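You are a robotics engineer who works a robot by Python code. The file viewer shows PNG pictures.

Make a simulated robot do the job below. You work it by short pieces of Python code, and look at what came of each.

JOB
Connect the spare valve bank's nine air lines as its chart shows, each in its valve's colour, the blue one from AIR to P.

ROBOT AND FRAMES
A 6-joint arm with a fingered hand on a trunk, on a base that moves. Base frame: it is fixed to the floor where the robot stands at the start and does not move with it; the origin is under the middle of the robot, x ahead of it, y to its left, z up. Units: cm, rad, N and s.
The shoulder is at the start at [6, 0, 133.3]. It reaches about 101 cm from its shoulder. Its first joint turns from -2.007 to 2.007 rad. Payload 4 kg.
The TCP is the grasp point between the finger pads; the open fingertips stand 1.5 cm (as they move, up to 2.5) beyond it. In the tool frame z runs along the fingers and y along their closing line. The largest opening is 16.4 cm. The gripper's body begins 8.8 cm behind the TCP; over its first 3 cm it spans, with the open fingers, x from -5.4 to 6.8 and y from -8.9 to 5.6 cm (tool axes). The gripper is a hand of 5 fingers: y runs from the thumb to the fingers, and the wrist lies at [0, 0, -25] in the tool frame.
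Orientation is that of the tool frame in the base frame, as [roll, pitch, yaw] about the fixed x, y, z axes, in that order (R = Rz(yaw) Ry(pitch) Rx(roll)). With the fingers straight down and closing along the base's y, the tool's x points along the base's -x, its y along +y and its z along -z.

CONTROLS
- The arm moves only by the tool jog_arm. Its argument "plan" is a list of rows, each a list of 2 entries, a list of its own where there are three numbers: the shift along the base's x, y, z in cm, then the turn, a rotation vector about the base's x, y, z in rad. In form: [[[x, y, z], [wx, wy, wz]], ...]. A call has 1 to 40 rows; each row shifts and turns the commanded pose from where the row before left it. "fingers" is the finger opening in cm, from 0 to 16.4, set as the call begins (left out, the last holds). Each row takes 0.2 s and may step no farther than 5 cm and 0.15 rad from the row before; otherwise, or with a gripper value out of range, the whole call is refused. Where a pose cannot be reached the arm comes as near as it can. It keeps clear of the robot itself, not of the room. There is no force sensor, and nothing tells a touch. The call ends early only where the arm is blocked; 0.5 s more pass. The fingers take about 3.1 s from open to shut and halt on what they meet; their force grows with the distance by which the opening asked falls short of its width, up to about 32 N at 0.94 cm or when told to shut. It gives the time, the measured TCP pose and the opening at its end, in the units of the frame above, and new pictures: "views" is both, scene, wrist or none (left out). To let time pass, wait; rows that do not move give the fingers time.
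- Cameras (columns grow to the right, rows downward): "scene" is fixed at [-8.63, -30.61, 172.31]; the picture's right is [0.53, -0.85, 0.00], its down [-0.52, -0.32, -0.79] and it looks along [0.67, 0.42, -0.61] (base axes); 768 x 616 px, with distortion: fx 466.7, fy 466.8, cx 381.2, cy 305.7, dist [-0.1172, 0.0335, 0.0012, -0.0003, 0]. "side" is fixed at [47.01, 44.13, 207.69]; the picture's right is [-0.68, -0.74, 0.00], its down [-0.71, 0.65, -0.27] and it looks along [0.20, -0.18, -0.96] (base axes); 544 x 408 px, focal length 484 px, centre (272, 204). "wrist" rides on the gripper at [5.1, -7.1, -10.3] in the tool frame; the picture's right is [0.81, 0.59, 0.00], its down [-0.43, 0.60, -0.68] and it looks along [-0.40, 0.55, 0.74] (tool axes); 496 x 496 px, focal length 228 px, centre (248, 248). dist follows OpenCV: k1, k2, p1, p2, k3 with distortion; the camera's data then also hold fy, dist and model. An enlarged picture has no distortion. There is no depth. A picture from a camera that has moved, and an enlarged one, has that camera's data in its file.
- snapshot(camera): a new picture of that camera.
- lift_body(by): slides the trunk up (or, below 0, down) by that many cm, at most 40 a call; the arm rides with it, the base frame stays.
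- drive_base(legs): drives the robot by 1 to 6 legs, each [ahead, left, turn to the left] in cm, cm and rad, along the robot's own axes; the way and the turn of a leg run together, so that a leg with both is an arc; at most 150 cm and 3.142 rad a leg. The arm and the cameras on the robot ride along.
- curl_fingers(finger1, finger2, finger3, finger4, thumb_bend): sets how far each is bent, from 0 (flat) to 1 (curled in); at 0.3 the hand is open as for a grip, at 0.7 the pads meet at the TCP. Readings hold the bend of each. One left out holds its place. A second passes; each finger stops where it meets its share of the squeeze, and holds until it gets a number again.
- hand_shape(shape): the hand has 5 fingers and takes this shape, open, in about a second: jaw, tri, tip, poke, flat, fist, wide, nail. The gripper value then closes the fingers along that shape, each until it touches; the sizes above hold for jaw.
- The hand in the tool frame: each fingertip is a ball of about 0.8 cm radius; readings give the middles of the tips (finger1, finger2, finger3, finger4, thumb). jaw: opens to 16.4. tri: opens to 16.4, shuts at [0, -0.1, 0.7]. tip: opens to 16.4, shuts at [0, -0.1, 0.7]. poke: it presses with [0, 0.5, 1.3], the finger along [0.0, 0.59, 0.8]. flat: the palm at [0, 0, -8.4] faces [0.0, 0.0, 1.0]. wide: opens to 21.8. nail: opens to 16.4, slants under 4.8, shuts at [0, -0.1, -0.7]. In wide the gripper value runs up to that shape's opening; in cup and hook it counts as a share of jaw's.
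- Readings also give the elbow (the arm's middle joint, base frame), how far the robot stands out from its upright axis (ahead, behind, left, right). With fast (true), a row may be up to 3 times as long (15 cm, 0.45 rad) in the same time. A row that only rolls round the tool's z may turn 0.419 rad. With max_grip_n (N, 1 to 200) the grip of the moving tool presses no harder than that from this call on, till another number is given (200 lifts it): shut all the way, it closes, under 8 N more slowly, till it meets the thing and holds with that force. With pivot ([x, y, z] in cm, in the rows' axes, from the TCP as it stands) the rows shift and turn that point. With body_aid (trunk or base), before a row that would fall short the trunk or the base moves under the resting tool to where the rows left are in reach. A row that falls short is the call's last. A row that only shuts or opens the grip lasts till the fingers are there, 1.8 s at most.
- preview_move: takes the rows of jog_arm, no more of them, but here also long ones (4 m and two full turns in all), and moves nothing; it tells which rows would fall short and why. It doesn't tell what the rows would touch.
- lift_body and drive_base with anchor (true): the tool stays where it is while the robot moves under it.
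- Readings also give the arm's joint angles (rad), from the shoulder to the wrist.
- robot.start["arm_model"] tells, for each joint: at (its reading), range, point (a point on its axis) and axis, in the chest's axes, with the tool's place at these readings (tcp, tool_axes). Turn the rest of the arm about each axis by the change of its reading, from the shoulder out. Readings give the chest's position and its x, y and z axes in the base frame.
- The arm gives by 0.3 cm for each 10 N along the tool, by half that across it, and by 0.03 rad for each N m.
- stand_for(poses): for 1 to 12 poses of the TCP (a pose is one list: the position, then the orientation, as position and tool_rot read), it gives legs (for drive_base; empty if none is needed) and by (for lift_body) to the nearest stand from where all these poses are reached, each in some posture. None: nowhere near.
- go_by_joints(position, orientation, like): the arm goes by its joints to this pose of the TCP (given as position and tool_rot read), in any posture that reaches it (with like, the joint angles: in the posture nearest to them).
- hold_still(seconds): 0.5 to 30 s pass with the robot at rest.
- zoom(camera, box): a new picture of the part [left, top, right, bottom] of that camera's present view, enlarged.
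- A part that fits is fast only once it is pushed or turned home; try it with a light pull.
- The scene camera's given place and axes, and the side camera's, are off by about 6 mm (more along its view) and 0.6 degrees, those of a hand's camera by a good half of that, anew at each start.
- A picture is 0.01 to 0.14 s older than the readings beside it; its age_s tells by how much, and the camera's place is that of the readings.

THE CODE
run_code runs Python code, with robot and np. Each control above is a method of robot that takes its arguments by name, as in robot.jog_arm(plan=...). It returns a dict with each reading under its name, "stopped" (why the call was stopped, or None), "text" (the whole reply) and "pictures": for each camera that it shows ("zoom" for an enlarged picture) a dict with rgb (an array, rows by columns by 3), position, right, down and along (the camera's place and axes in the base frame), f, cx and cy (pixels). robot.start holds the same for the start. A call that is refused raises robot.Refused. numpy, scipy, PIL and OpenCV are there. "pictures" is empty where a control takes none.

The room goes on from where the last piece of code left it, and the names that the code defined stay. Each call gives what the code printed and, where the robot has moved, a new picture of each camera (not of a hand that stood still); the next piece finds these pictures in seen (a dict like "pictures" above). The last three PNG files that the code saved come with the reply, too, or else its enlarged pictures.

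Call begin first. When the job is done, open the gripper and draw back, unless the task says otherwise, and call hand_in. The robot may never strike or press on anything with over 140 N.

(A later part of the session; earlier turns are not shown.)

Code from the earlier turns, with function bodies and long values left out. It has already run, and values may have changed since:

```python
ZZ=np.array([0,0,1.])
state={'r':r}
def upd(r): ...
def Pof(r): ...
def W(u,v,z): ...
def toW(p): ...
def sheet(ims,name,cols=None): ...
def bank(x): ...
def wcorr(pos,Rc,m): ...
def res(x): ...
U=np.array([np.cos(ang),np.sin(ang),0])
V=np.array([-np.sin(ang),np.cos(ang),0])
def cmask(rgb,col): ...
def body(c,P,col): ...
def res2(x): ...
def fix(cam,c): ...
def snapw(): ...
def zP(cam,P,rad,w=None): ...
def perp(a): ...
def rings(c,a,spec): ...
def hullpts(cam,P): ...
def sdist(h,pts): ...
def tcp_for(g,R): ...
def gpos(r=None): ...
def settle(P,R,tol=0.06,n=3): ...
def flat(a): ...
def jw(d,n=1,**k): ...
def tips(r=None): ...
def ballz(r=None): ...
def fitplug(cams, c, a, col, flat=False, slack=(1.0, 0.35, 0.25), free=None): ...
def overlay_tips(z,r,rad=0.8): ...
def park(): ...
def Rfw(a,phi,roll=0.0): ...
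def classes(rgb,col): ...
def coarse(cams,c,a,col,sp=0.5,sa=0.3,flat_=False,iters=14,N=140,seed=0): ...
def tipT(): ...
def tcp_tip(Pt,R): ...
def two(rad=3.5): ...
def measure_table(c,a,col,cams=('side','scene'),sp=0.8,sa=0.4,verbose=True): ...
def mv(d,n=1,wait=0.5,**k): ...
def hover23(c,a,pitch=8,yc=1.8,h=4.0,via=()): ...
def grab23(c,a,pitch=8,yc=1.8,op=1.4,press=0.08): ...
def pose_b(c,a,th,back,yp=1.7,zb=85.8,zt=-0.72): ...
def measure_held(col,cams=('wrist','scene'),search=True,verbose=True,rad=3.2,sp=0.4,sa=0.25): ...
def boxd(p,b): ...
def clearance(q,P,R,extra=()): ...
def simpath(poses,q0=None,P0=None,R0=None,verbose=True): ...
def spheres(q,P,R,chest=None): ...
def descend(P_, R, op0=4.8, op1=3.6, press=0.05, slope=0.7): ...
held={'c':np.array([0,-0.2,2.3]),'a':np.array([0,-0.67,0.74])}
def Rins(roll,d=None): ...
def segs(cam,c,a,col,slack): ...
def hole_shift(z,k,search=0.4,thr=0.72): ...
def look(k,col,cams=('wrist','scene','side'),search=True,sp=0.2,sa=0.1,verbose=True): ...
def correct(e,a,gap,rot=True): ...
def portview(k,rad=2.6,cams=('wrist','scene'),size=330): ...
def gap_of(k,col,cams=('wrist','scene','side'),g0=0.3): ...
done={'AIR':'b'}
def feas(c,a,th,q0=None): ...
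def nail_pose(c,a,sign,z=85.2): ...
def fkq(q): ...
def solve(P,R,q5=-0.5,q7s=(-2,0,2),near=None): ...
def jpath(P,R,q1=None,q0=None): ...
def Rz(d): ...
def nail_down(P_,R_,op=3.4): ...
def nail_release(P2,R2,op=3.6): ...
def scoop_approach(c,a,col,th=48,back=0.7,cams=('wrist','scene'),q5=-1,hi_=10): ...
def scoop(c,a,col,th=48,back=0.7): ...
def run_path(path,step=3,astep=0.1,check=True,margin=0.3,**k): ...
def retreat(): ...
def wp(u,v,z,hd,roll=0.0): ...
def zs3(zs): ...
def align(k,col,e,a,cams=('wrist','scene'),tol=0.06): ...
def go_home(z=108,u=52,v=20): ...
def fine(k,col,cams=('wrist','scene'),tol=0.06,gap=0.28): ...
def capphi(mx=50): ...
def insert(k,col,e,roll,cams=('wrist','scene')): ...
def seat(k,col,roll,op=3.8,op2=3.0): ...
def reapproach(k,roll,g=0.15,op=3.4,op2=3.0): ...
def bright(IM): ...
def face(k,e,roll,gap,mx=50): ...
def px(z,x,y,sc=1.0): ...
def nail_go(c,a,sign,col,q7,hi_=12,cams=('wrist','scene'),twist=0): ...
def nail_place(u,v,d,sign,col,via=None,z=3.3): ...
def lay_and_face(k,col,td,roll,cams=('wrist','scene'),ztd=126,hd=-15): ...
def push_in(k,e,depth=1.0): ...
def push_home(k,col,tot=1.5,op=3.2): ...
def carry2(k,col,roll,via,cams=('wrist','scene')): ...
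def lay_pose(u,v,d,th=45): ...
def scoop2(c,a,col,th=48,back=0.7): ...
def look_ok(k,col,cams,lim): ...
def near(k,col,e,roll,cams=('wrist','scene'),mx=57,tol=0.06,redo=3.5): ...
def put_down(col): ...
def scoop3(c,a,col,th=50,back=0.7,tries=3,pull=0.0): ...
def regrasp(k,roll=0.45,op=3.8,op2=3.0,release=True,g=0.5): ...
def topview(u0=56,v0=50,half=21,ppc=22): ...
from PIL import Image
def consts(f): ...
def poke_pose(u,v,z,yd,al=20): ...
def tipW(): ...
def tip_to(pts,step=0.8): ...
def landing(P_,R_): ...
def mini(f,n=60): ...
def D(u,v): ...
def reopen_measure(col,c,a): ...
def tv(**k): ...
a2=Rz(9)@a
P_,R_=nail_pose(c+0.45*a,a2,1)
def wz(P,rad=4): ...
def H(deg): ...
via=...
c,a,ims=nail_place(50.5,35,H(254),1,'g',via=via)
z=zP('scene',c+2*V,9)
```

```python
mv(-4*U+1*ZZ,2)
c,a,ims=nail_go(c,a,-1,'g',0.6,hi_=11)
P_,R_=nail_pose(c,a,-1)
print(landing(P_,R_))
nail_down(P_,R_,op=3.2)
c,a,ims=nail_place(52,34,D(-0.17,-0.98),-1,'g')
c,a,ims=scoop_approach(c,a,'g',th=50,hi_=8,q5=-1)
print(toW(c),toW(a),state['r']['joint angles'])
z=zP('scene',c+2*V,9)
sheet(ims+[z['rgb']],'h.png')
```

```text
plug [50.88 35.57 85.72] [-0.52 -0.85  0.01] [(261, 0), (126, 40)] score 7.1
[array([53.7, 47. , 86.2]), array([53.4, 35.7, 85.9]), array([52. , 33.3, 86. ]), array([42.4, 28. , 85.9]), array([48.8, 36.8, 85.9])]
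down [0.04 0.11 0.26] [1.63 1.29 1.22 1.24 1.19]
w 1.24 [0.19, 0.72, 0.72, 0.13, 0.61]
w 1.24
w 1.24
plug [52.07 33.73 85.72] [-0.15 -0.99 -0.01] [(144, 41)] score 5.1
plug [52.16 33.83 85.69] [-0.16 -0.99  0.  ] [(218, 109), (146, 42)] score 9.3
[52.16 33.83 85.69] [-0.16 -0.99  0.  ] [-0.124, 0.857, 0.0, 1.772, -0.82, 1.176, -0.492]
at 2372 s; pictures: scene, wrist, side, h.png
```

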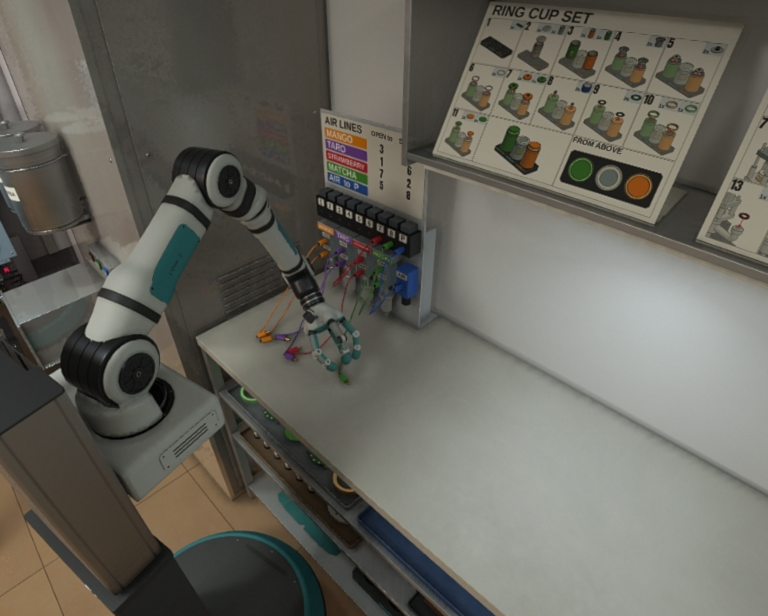

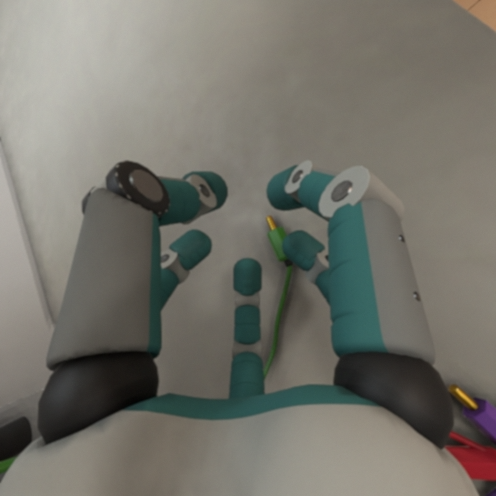

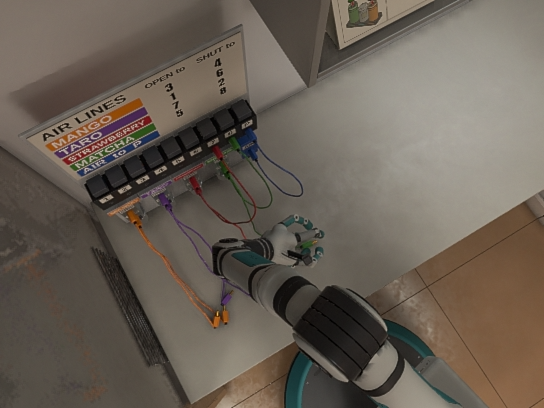

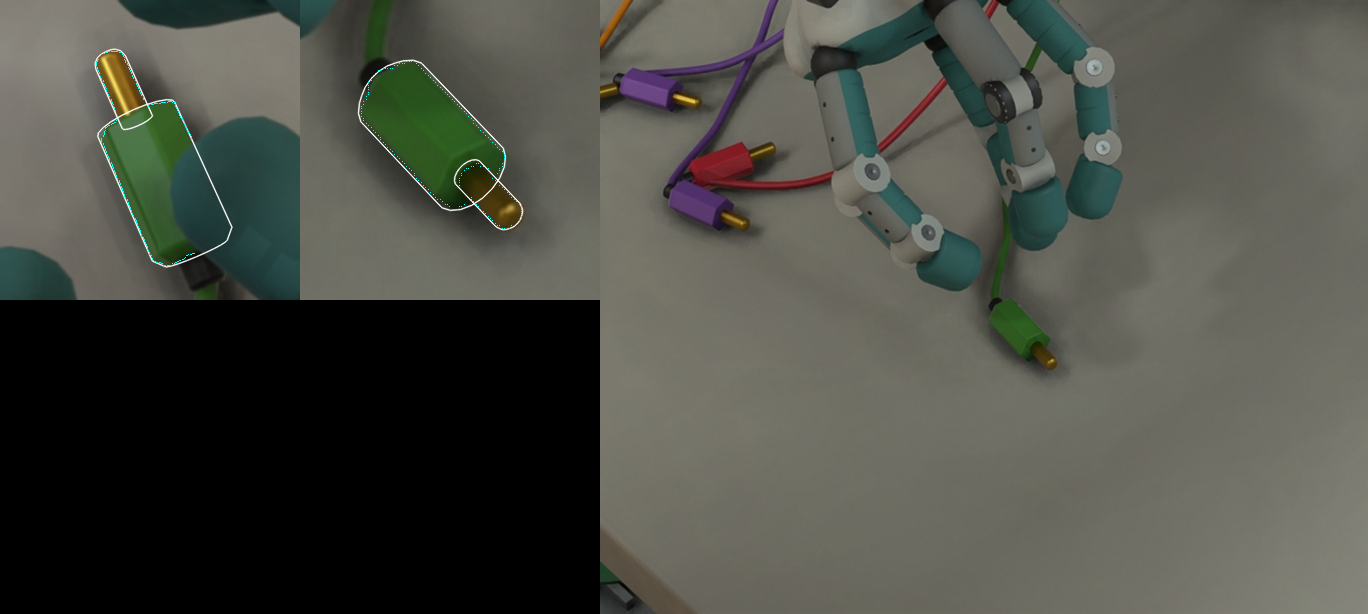

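```python
out=scoop3(c,a,'g',50,back=0.65,pull=0)
z=zP('scene',Pof(state['r']),6)
sheet(list(out[2])+[z['rgb']],'h.png')
```

```text
down [-0.06 -0.09  0.22] [3.12 0.96 0.94 3.08 4.36]
w 1.79 0.03 [0.67, 0.66, 0.66, 0.66, 0.7]
w 0.03 [0.67, 0.66, 0.65, 0.66, 0.7] [[0.98, -0.32, 0.86], [1.06, 0.82, 0.97], [-0.97, 0.71, 1.11], [-1.01, -0.38, 1.07], [-0.09, -0.62, 0.79]]
held c [-0.03  0.52  2.15] phi 36.5 yaw 1.3 [(0, 68), (86, 41)] score 4.5 | tip W [51.32 29.93 88.2 ] [-0.18 -0.98 -0.06]
at 2387 s; pictures: scene, wrist, side, h.png
```

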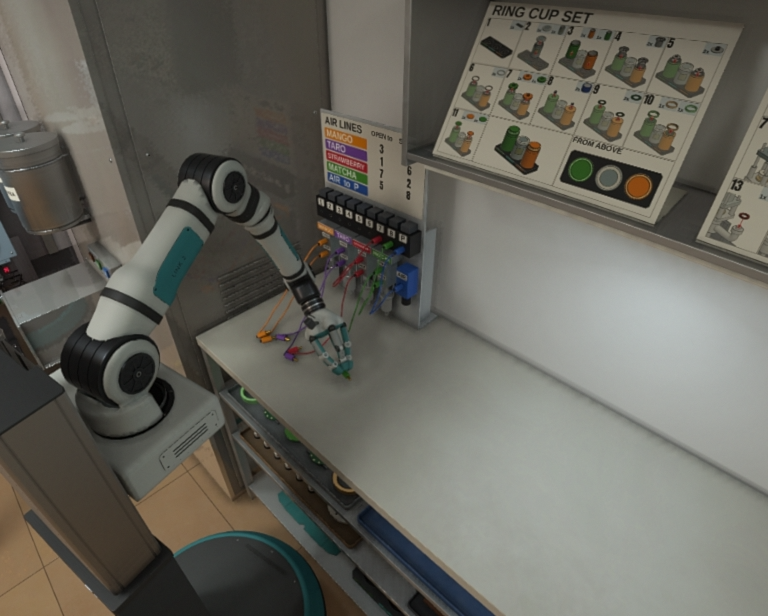

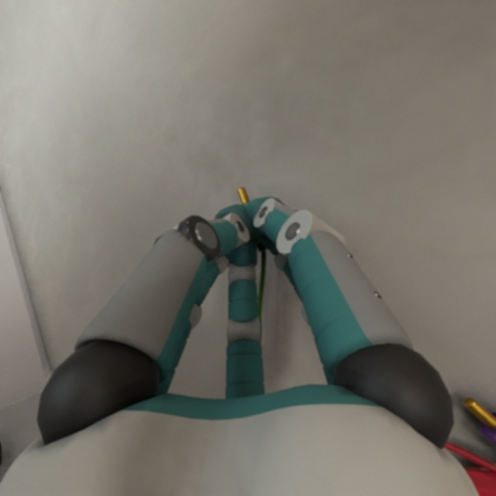

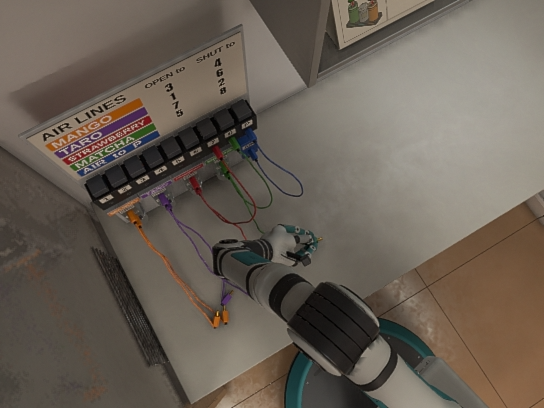

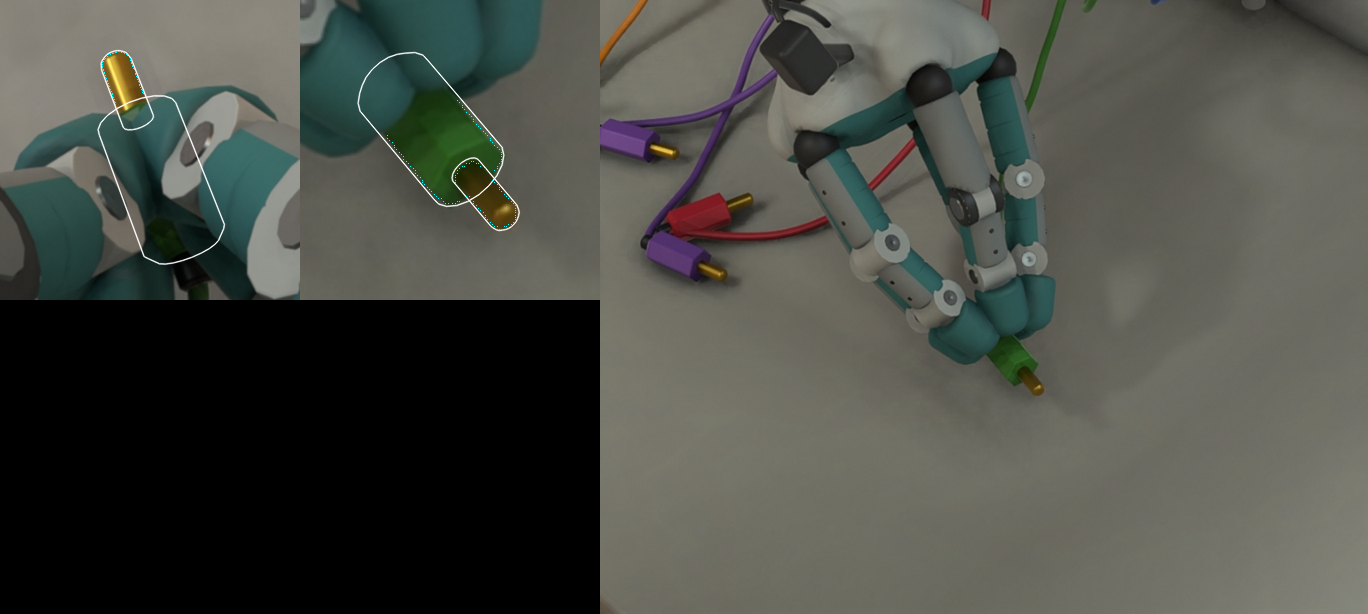

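```python
state['occ']='r'
e,a,ims,zs=carry2('5','g',0.45,[wp(53,34,98,-95),wp(56.5,41,108,-58,0.2),wp(62.5,50,114,-22,0.4)])
print(e,toW(a),held)
sheet(bright(ims),'h.png')
```

```text
q [-0.23  0.75  0.    1.74 -0.81  1.32 -0.57] worst 0.00 maxstep 0.03 min|q6| 1.19 clear 5.5 tip2-table
  q [-0.39  0.46  0.    1.94 -1.02  1.22 -1.03] worst 0.00 maxstep 0.06 min|q6| 1.19 clear 5.5 tip2-table
  q [-0.46  0.32  0.    1.99 -1.25  1.02 -1.48] worst 0.00 maxstep 0.06 min|q6| 1.02 clear 5.5 tip2-table
  q [-0.34  0.29  0.    2.06 -1.59  0.68 -1.54] worst 0.00 maxstep 0.08 min|q6| 0.68 clear 5.5 tip2-table
  q [-0.29  0.4   0.    1.92 -1.58  0.64 -1.6 ] worst 0.00 maxstep 0.08 min|q6| 0.64 clear 5.5 tip2-table
tip-hole [-3.02 -0.16  0.15] dir deg v -2.0 z 3.4 [(0, 31), (35, 35)] sc 0.0 wr0.12 sc0.00  offs 0.01 | c_t [-0.08  0.5   2.41]
tip-hole [-3.03 -0.17  0.16] dir deg v -2.6 z 4.2 [(0, 32), (32, 34)] sc 0.0 wr0.13 sc0.01  offs 0.01 | c_t [-0.1   0.51  2.42]
[-3.03 -0.17  0.16] [ 1.   -0.05  0.07] {'c': array([-0.1 ,  0.51,  2.42]), 'a': array([ 0.09, -0.63,  0.77])}
at 2403 s; pictures: scene, wrist, side, h.png
```

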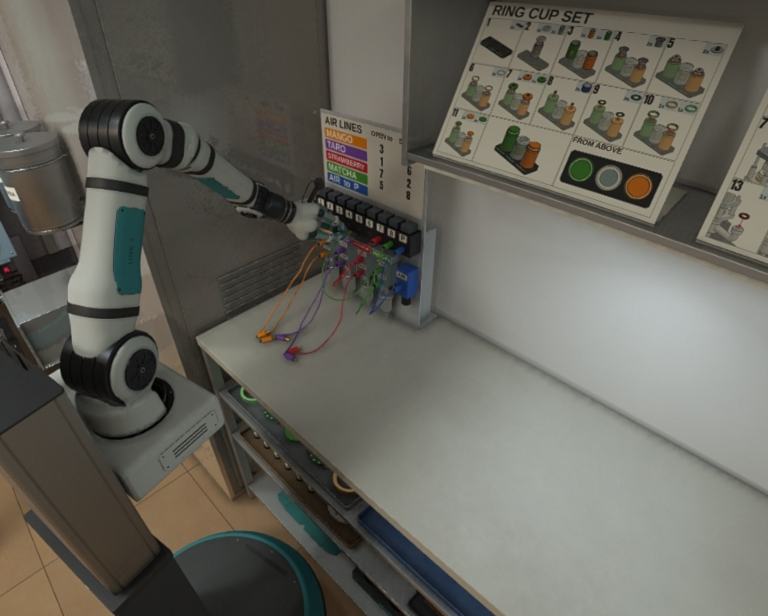

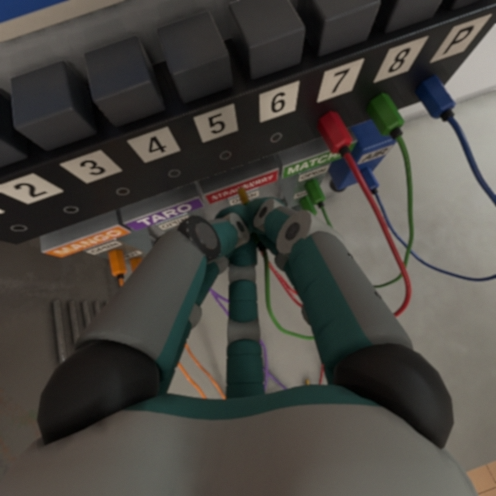

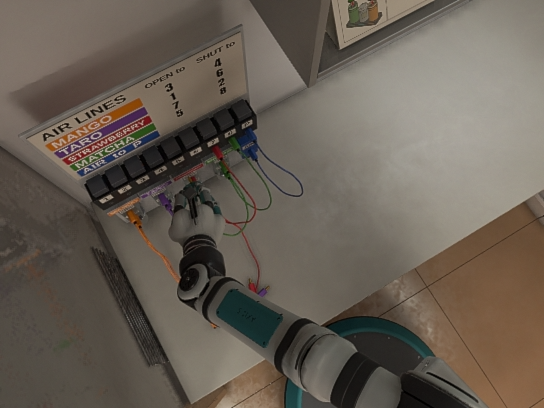

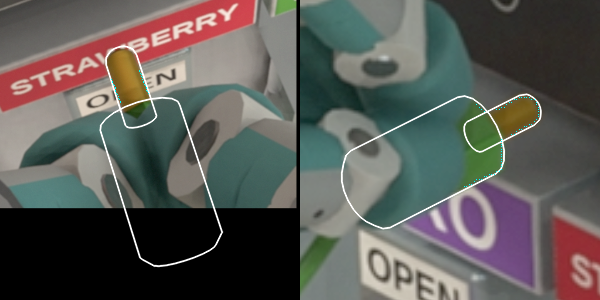

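```python
def near2(k,col,e,roll,cams=('wrist','scene'),mx=57,tol=0.06,redo=3.0,gap=0.5):
    state['fixdir']=False
    face(k,e,roll,1.2,mx)
    e,a,ims,zs=look_ok(k,col,cams,0.6); IM=list(ims)
    if np.degrees(np.arccos(a@U))>redo:
        face(k,e,roll,1.0,mx); e,a,ims,zs=look_ok(k,col,cams,0.5); IM=list(ims)
    state['fixdir']=True
    mv(W(-gap-e[0],-e[1],-e[2]),2)
    e,a,ims,zs=look_ok(k,col,cams,0.45)
    for i in range(4):
        if np.linalg.norm(e[1:])<tol and e[0]>-gap-0.25: break
        mv(W(0.7*(-gap-e[0]),-0.8*e[1],-0.8*e[2]),1)
        e,a,ims,zs=look_ok(k,col,cams,0.45)
    state['fixdir']=False
    print('tilt %.1f'%np.degrees(np.arccos(a@U)),'phi %.1f'%np.degrees(np.arccos(held['a'][2])),state['r']['joint angles'])
    return e,a,IM+list(ims)
e,a,IM=near2('5','g',e,0.45)
sheet(bright(IM),'h.png',4)
```

```text
tip-hole [-1.19 -0.02  0.07] dir deg v 2.3 z 0.4 [(0, 50), (28, 35)] sc 0.0 wr0.15 sc0.01  offs 0.01 | c_t [-0.05  0.76  2.39]
tip-hole [-0.52 -0.08 -0.09] dir deg v 2.4 z 0.3 [(0, 68), (27, 30)] sc 0.0 wr0.13 sc0.01  offs 0.02 | c_t [-0.04  0.62  2.41]
tip-hole [-0.53  0.    0.03] dir deg v 2.6 z 0.3 [(0, 74), (30, 29)] sc 0.0 wr0.22 sc0.00  offs 0.03 | c_t [0.04 0.69 2.5 ]
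tilt 2.6 phi 40.4 [-0.229, 0.421, 0.0, 1.829, -1.417, 0.541, -1.845]
at 2413 s; pictures: scene, wrist, side, h.png
```

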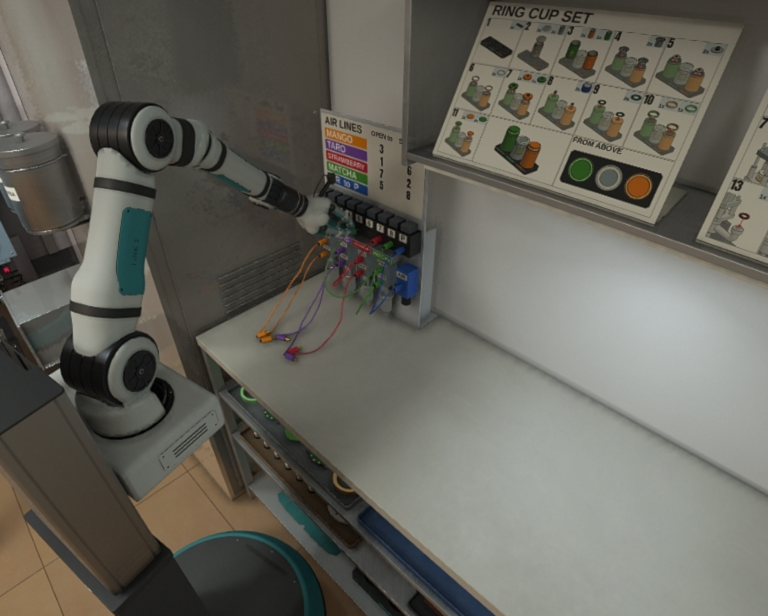

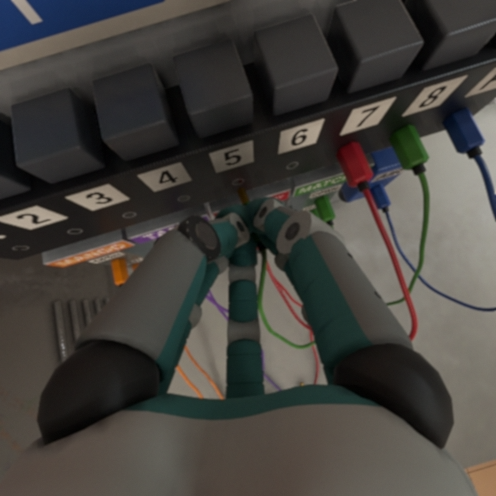

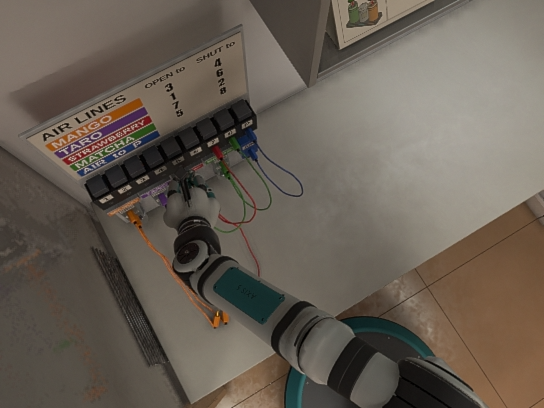

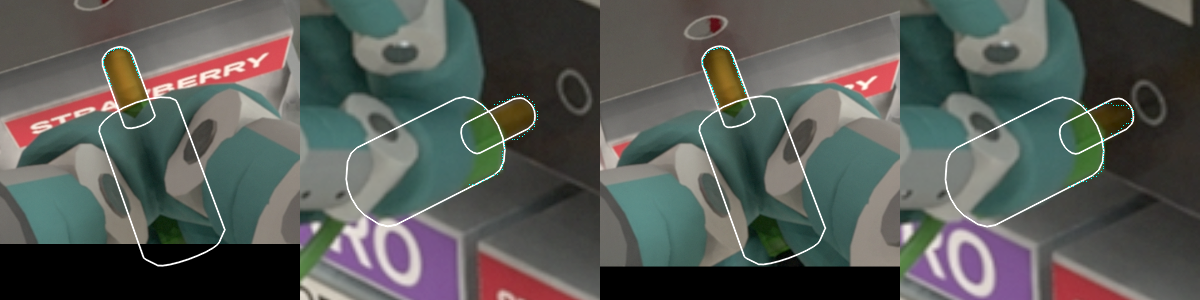

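```python
IM=push_in('5',e)
sheet(bright(IM),'h.png',4)
```

```text
pushed [ 0.95 -0.15 -0.09] [ 1.5  -0.2  -0.02] want 1.53 [0.68, 0.65, 0.65, 0.66, 0.7]
at 2420 s; pictures: scene, wrist, side, h.png
```

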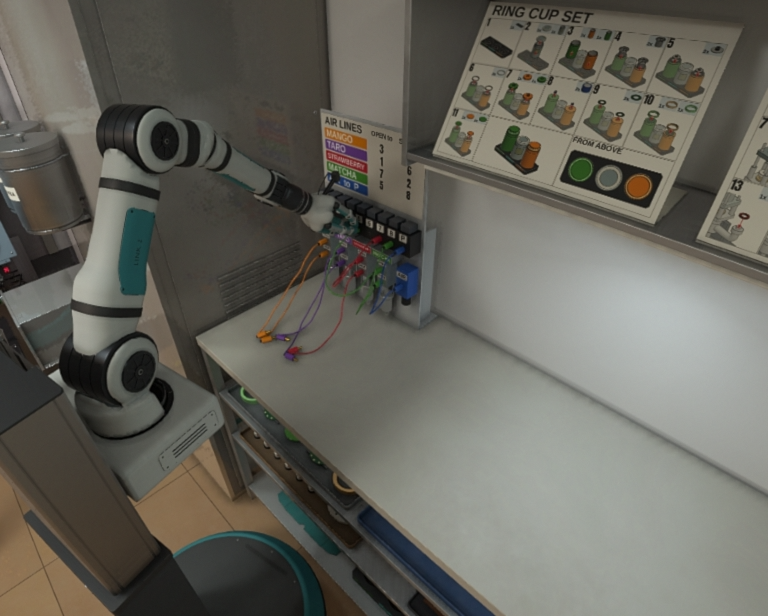

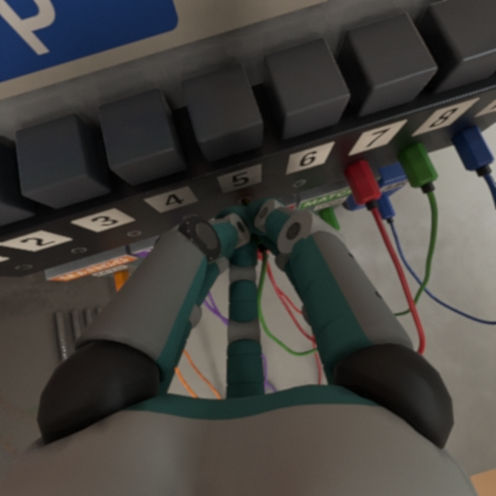

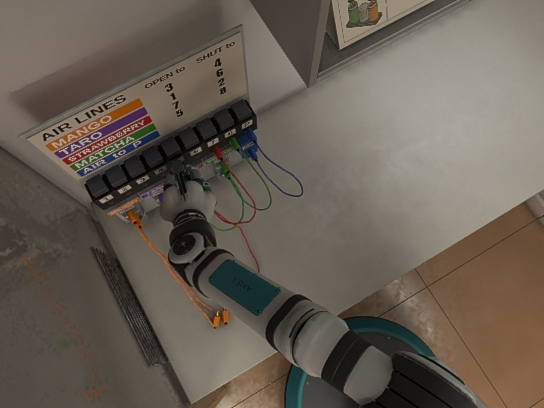

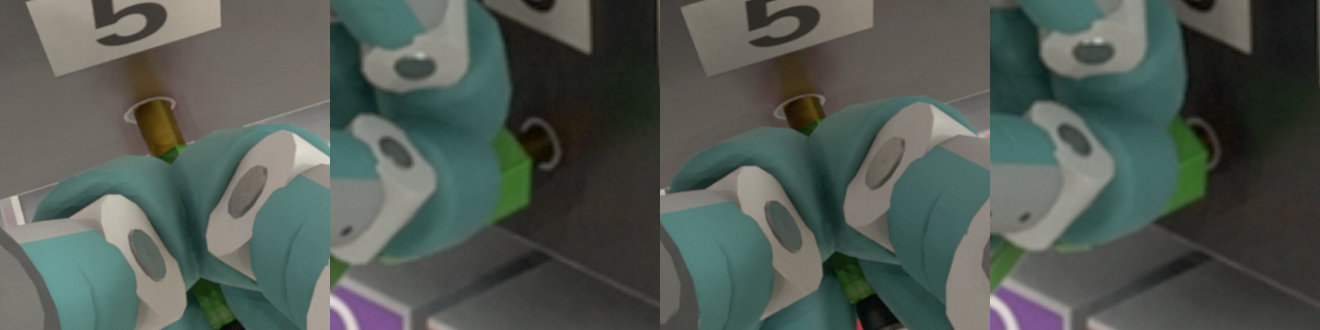

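```python
regrasp('5',roll=0.3,op=3.5,op2=2.8,g=0.55)
sheet(bright(portview('5')),'h.png',4)
```

```text
regrasp err [0.04 0.1  0.23] [-0.201, 0.482, 0.0, 1.937, -2.166, 0.611, -0.967]
at 2433 s; pictures: scene, wrist, side, h.png
```

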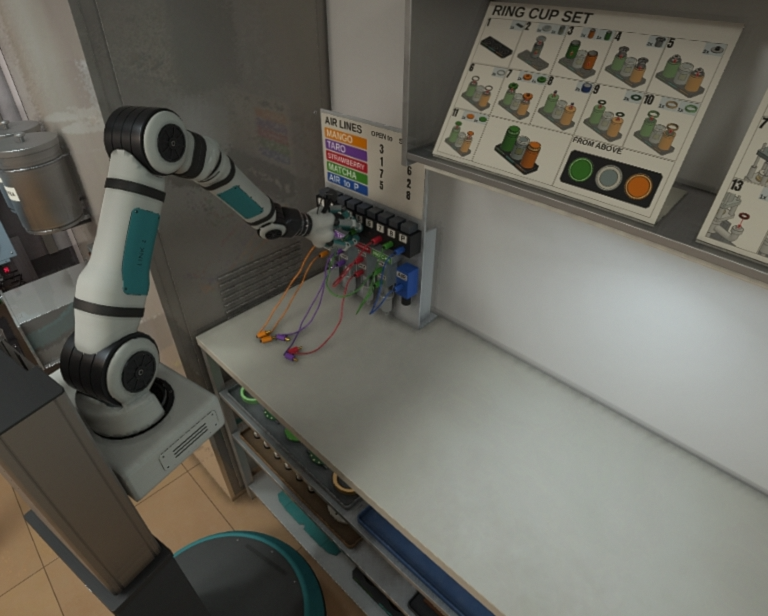

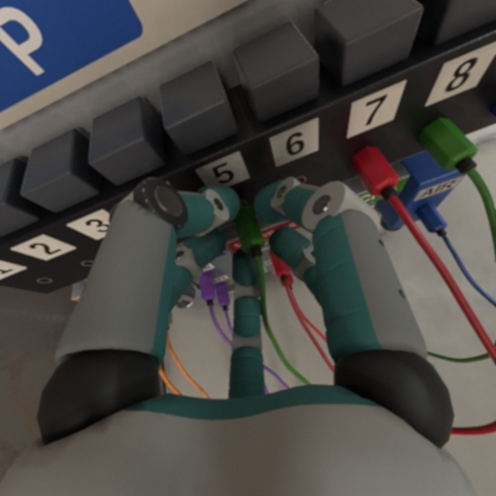

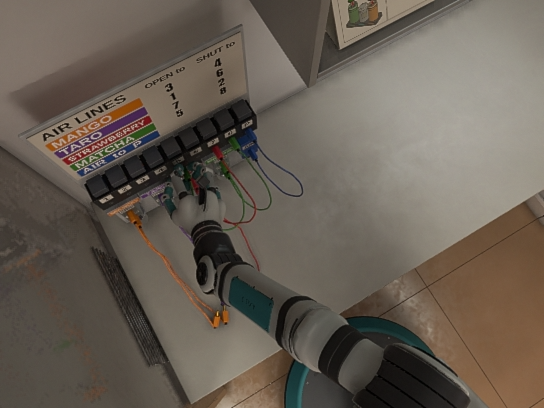

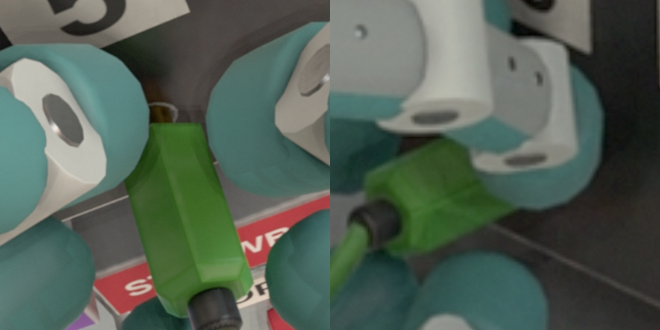

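```python
IM=push_home('5','g',tot=1.5)
retreat()
IM2=gap_of('5','g')
sheet(bright(list(IM)+list(IM2)),'h.png',3)
```

```text
grip 0.91 [0.68, 0.67, 0.68, 0.69, 0.68] [0.02 0.13 0.42]
[ 0.   -0.02 -0.05] [ 0.16 -0.18 -0.14] [ 0.29 -0.05 -0.16] [ 0.63 -0.06 -0.24] [ 0.67 -0.05 -0.24]
relaxed [ 0.61 -0.06 -0.26]
at 2447 s; pictures: scene, wrist, side, h.png
```

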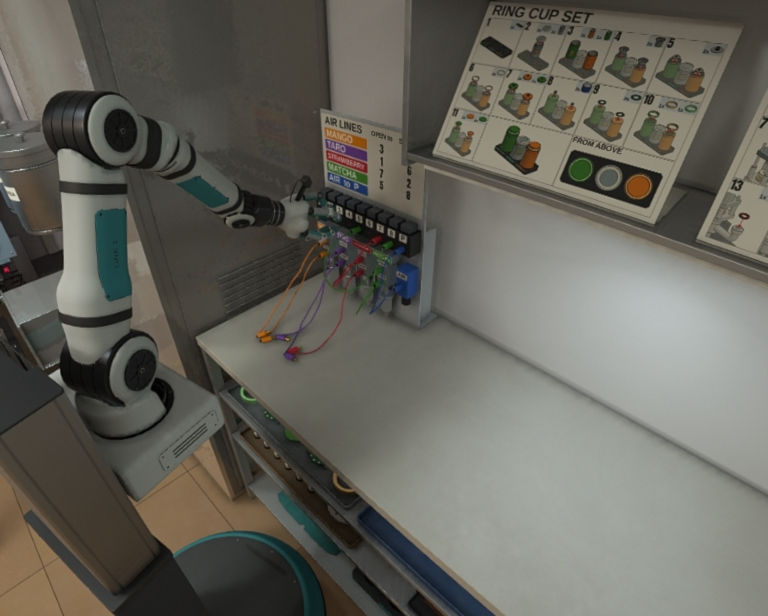

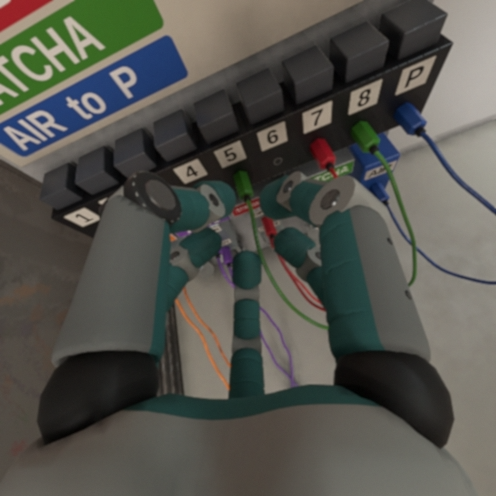

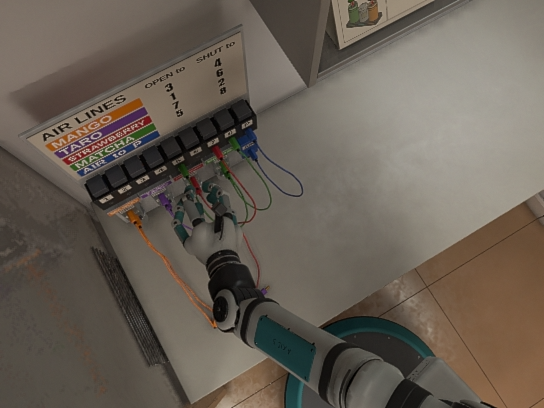

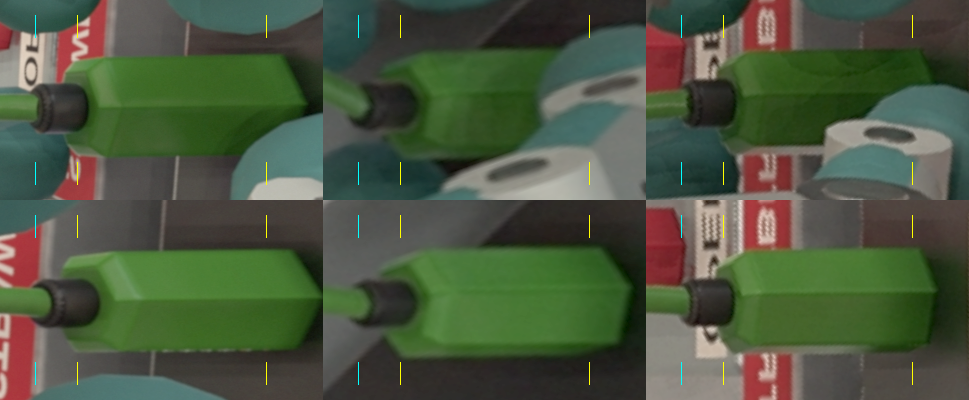

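```python
done['5']='g'
go_home(u=48,v=14,z=112)
upd(robot.hand_shape(shape='poke'))
state['pinh']=36; state['pins']=0.45; state['occ']=''
tv()
c,a,ims=measure_table(W(47.2,50.1,85.72),D(0.26,-0.97),'p',cams=('side','scene'),sp=0.5,sa=0.2)
```

```text
plug [47.23 50.06 85.72] [ 0.25 -0.97 -0.05] [(154, 51), (175, 47)] score 10.5
at 2455 s; pictures: scene, wrist, side, top.png
```

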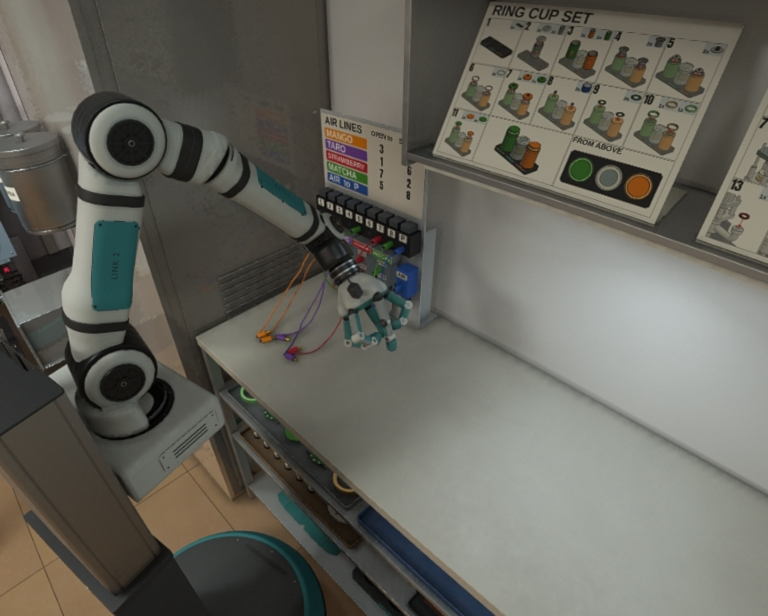

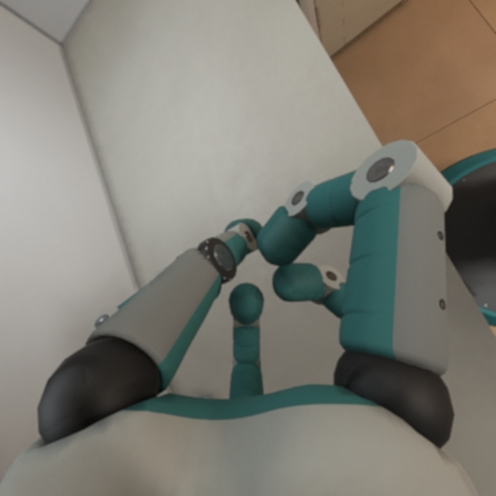

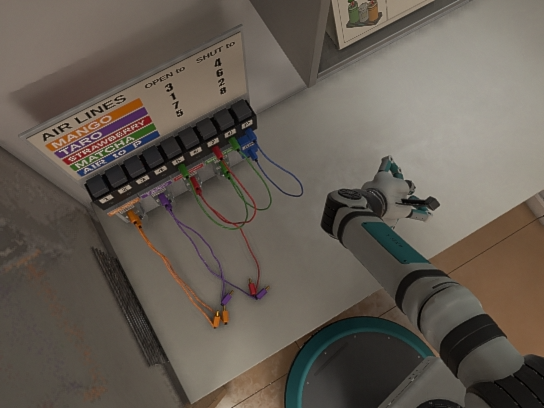

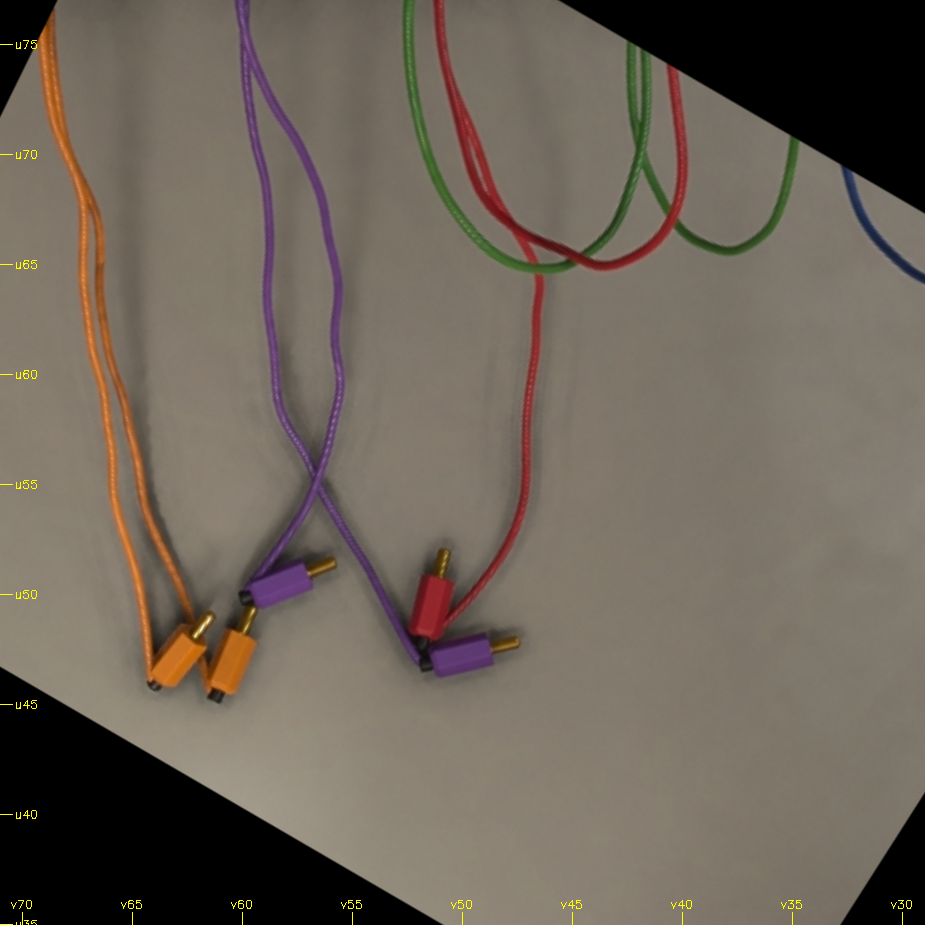

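```python
mv(-14*V,4)
z=zP('scene',W(66,55,98),17)
Image.fromarray(bright([z['rgb']])[0]).resize((1152,924),Image.LANCZOS).save('h.png')
```

```text
at 2457 s; pictures: scene, wrist, side, h.png
```

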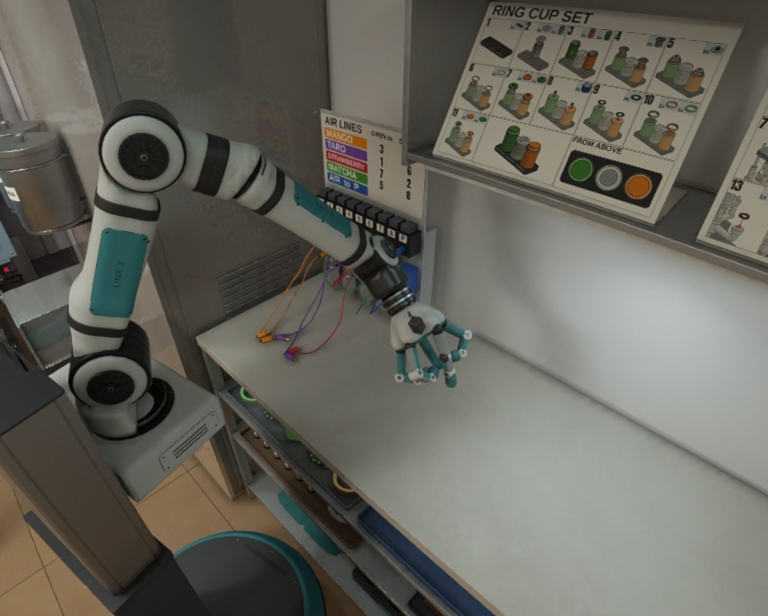

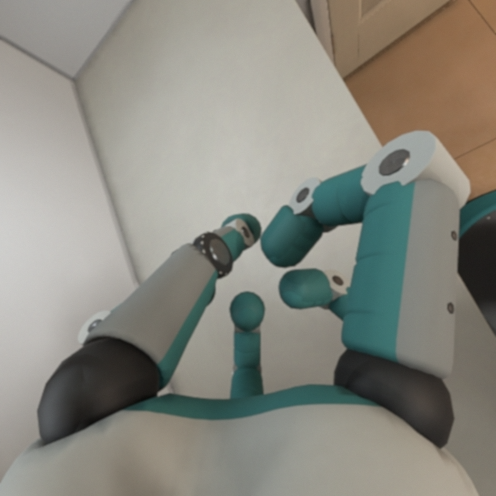

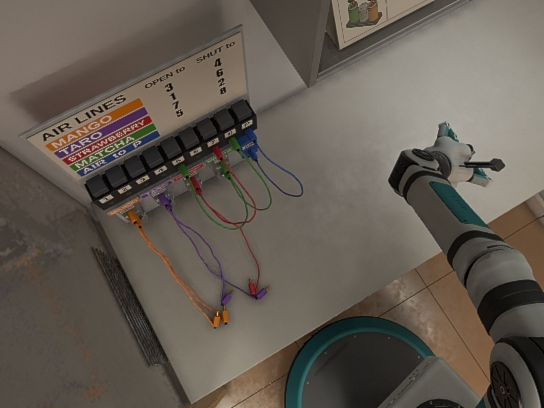

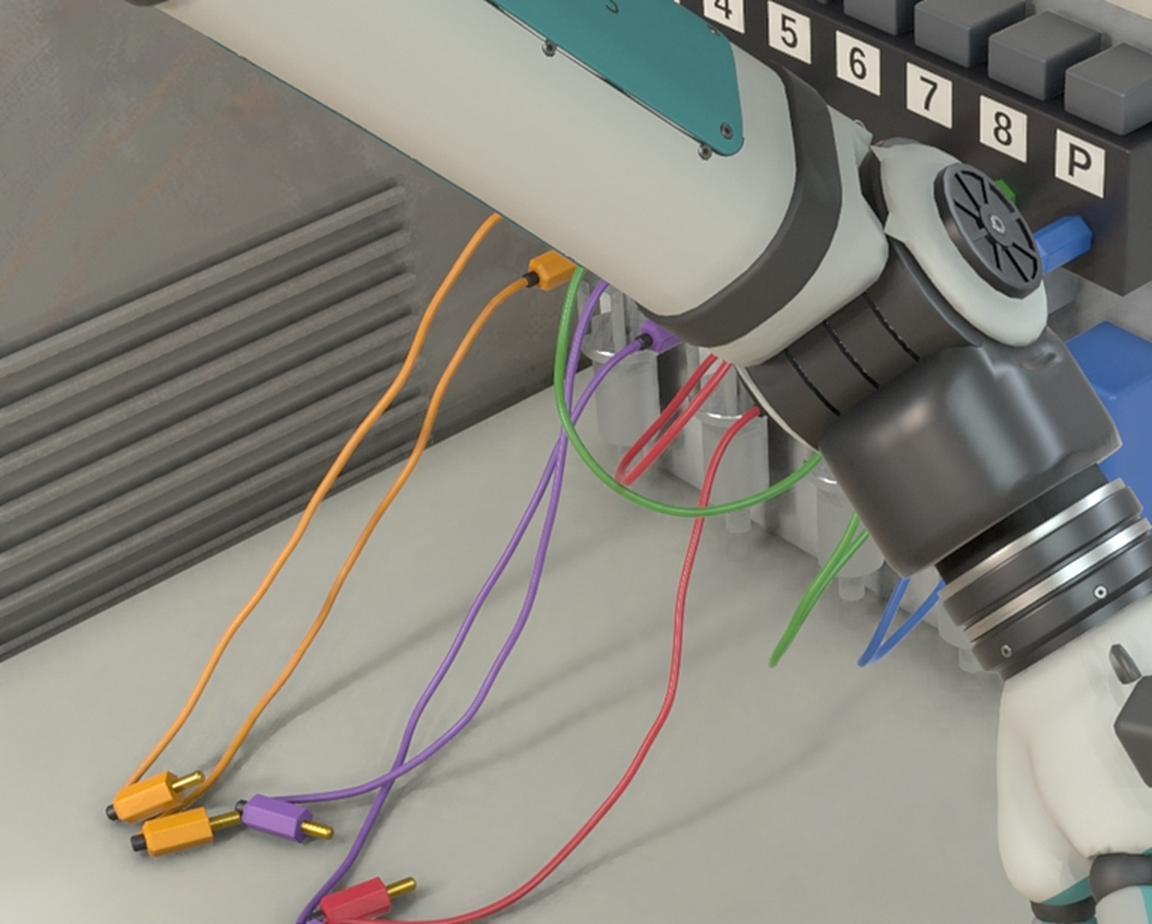

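```python
def poke_go(u,v,yd=(0,1),al=20,zh=97):
    P_,R_=poke_pose(u,v,zh,yd,al)
    q1=solve(P_,R_,q5=-0.1)
    run_path(jpath(P_,R_,q1),step=3,astep=0.12)
    P2,_=poke_pose(u,v,89.5,yd,al)
    run_path([(P2,R_)],step=2,margin=-2); settle(P2,R_,n=1)
    tip_to([(u,v,87.6),(u,v,86.0)])
def arc(cu,cv,r,a0,a1,z=86.0,st=20):
    n=max(1,int(np.ceil(abs(a1-a0)/st)))
    return [(cu+r*np.cos(np.radians(t)),cv+r*np.sin(np.radians(t)),z) for t in np.linspace(a0,a1,n+1)]
poke_go(49.2,48.15)
tip_to(arc(47.0,50.9,3.1,-62,-128),step=0.6)
tip_to([(45.6,47.6,86.3),(46.5,45,90)],step=1.5)
c,a,ims=measure_table(W(45.4,50.5,85.72),H(212),'p',cams=('wrist','scene'),sp=0.8,sa=0.4)
z=zP('scene',W(48,52,86),9)
sheet(ims+[z['rgb']],'h.png')
```

```text
tip [49.24 48.17 86.02]
tip [44.97 48.58 86.02]
tip [46.58 44.98 89.99]
plug [45.63 51.   85.71] [-0.55 -0.83 -0.09] [(162, 0), (134, 42)] score 3.5
at 2471 s; pictures: scene, wrist, side, h.png
```

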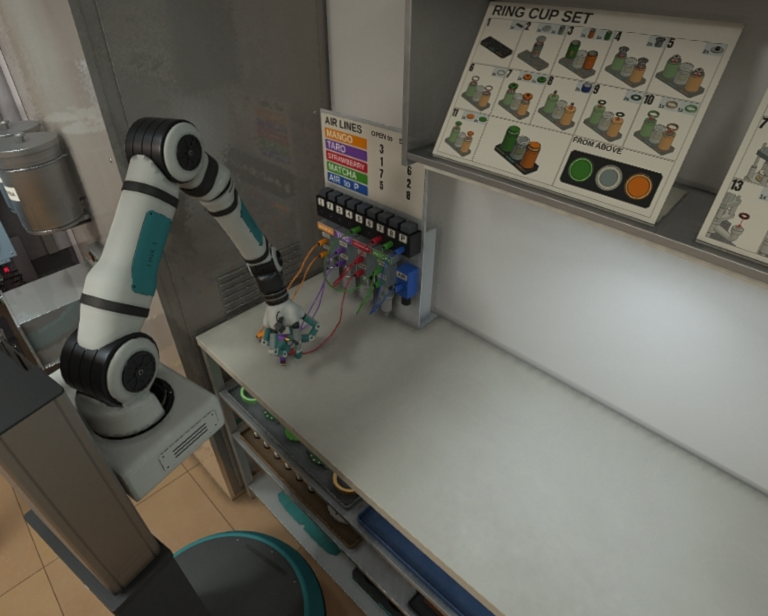

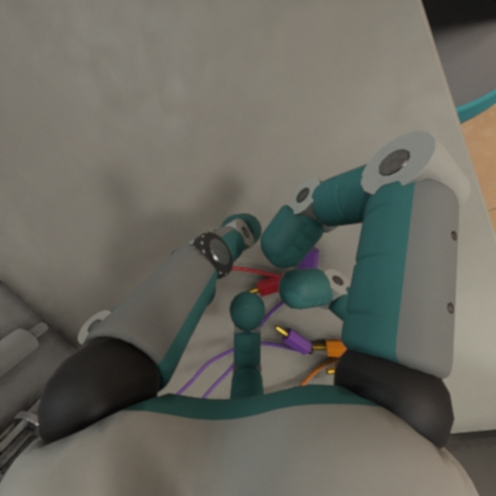

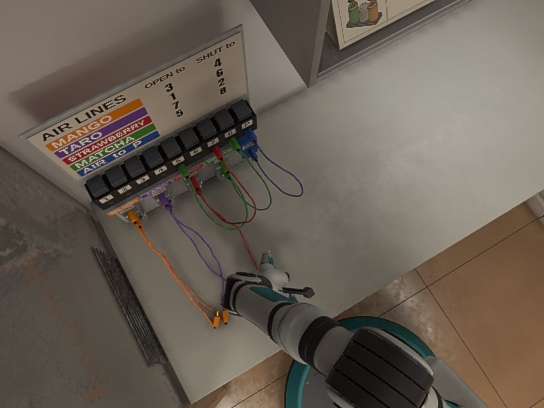

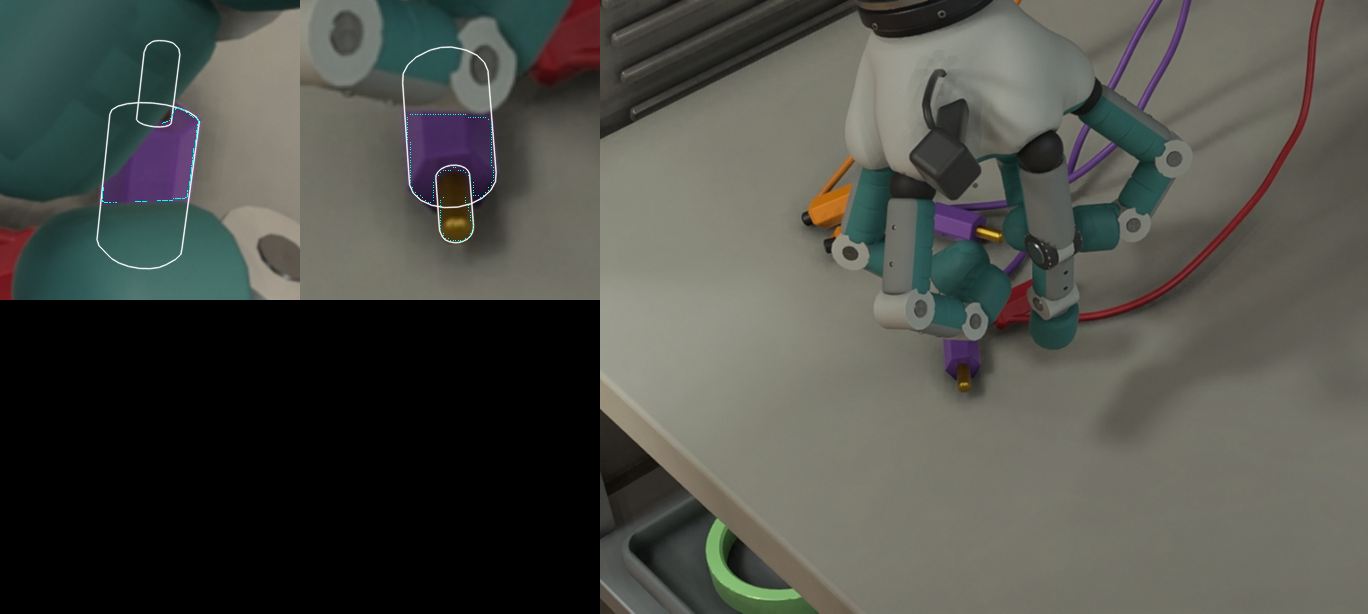

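```python
tip_to([(45.9,48.3,88.5),(45.9,48.3,86.0)],step=1.2)
tip_to([(44.8,48.9,86),(43.9,49.6,86),(43.3,50.2,86)],step=0.5)
tip_to([(43.8,49.3,86.3),(45,46,91),(47,42,97)],step=1.5)
c,a,ims=measure_table(W(45.2,51.6,85.72),H(205),'p',cams=('wrist','scene'),sp=0.8,sa=0.4)
z=zP('scene',W(48,52,86),9)
sheet(ims+[z['rgb']],'h.png')
```

```text
tip [45.86 48.41 86.17]
tip [43.31 50.15 85.86]
tip [47.12 41.95 96.91]
plug [45.02 52.11 85.69] [-0.93 -0.36 -0.03] [(293, 104), (148, 43)] score 10.4
at 2479 s; pictures: scene, wrist, side, h.png
```

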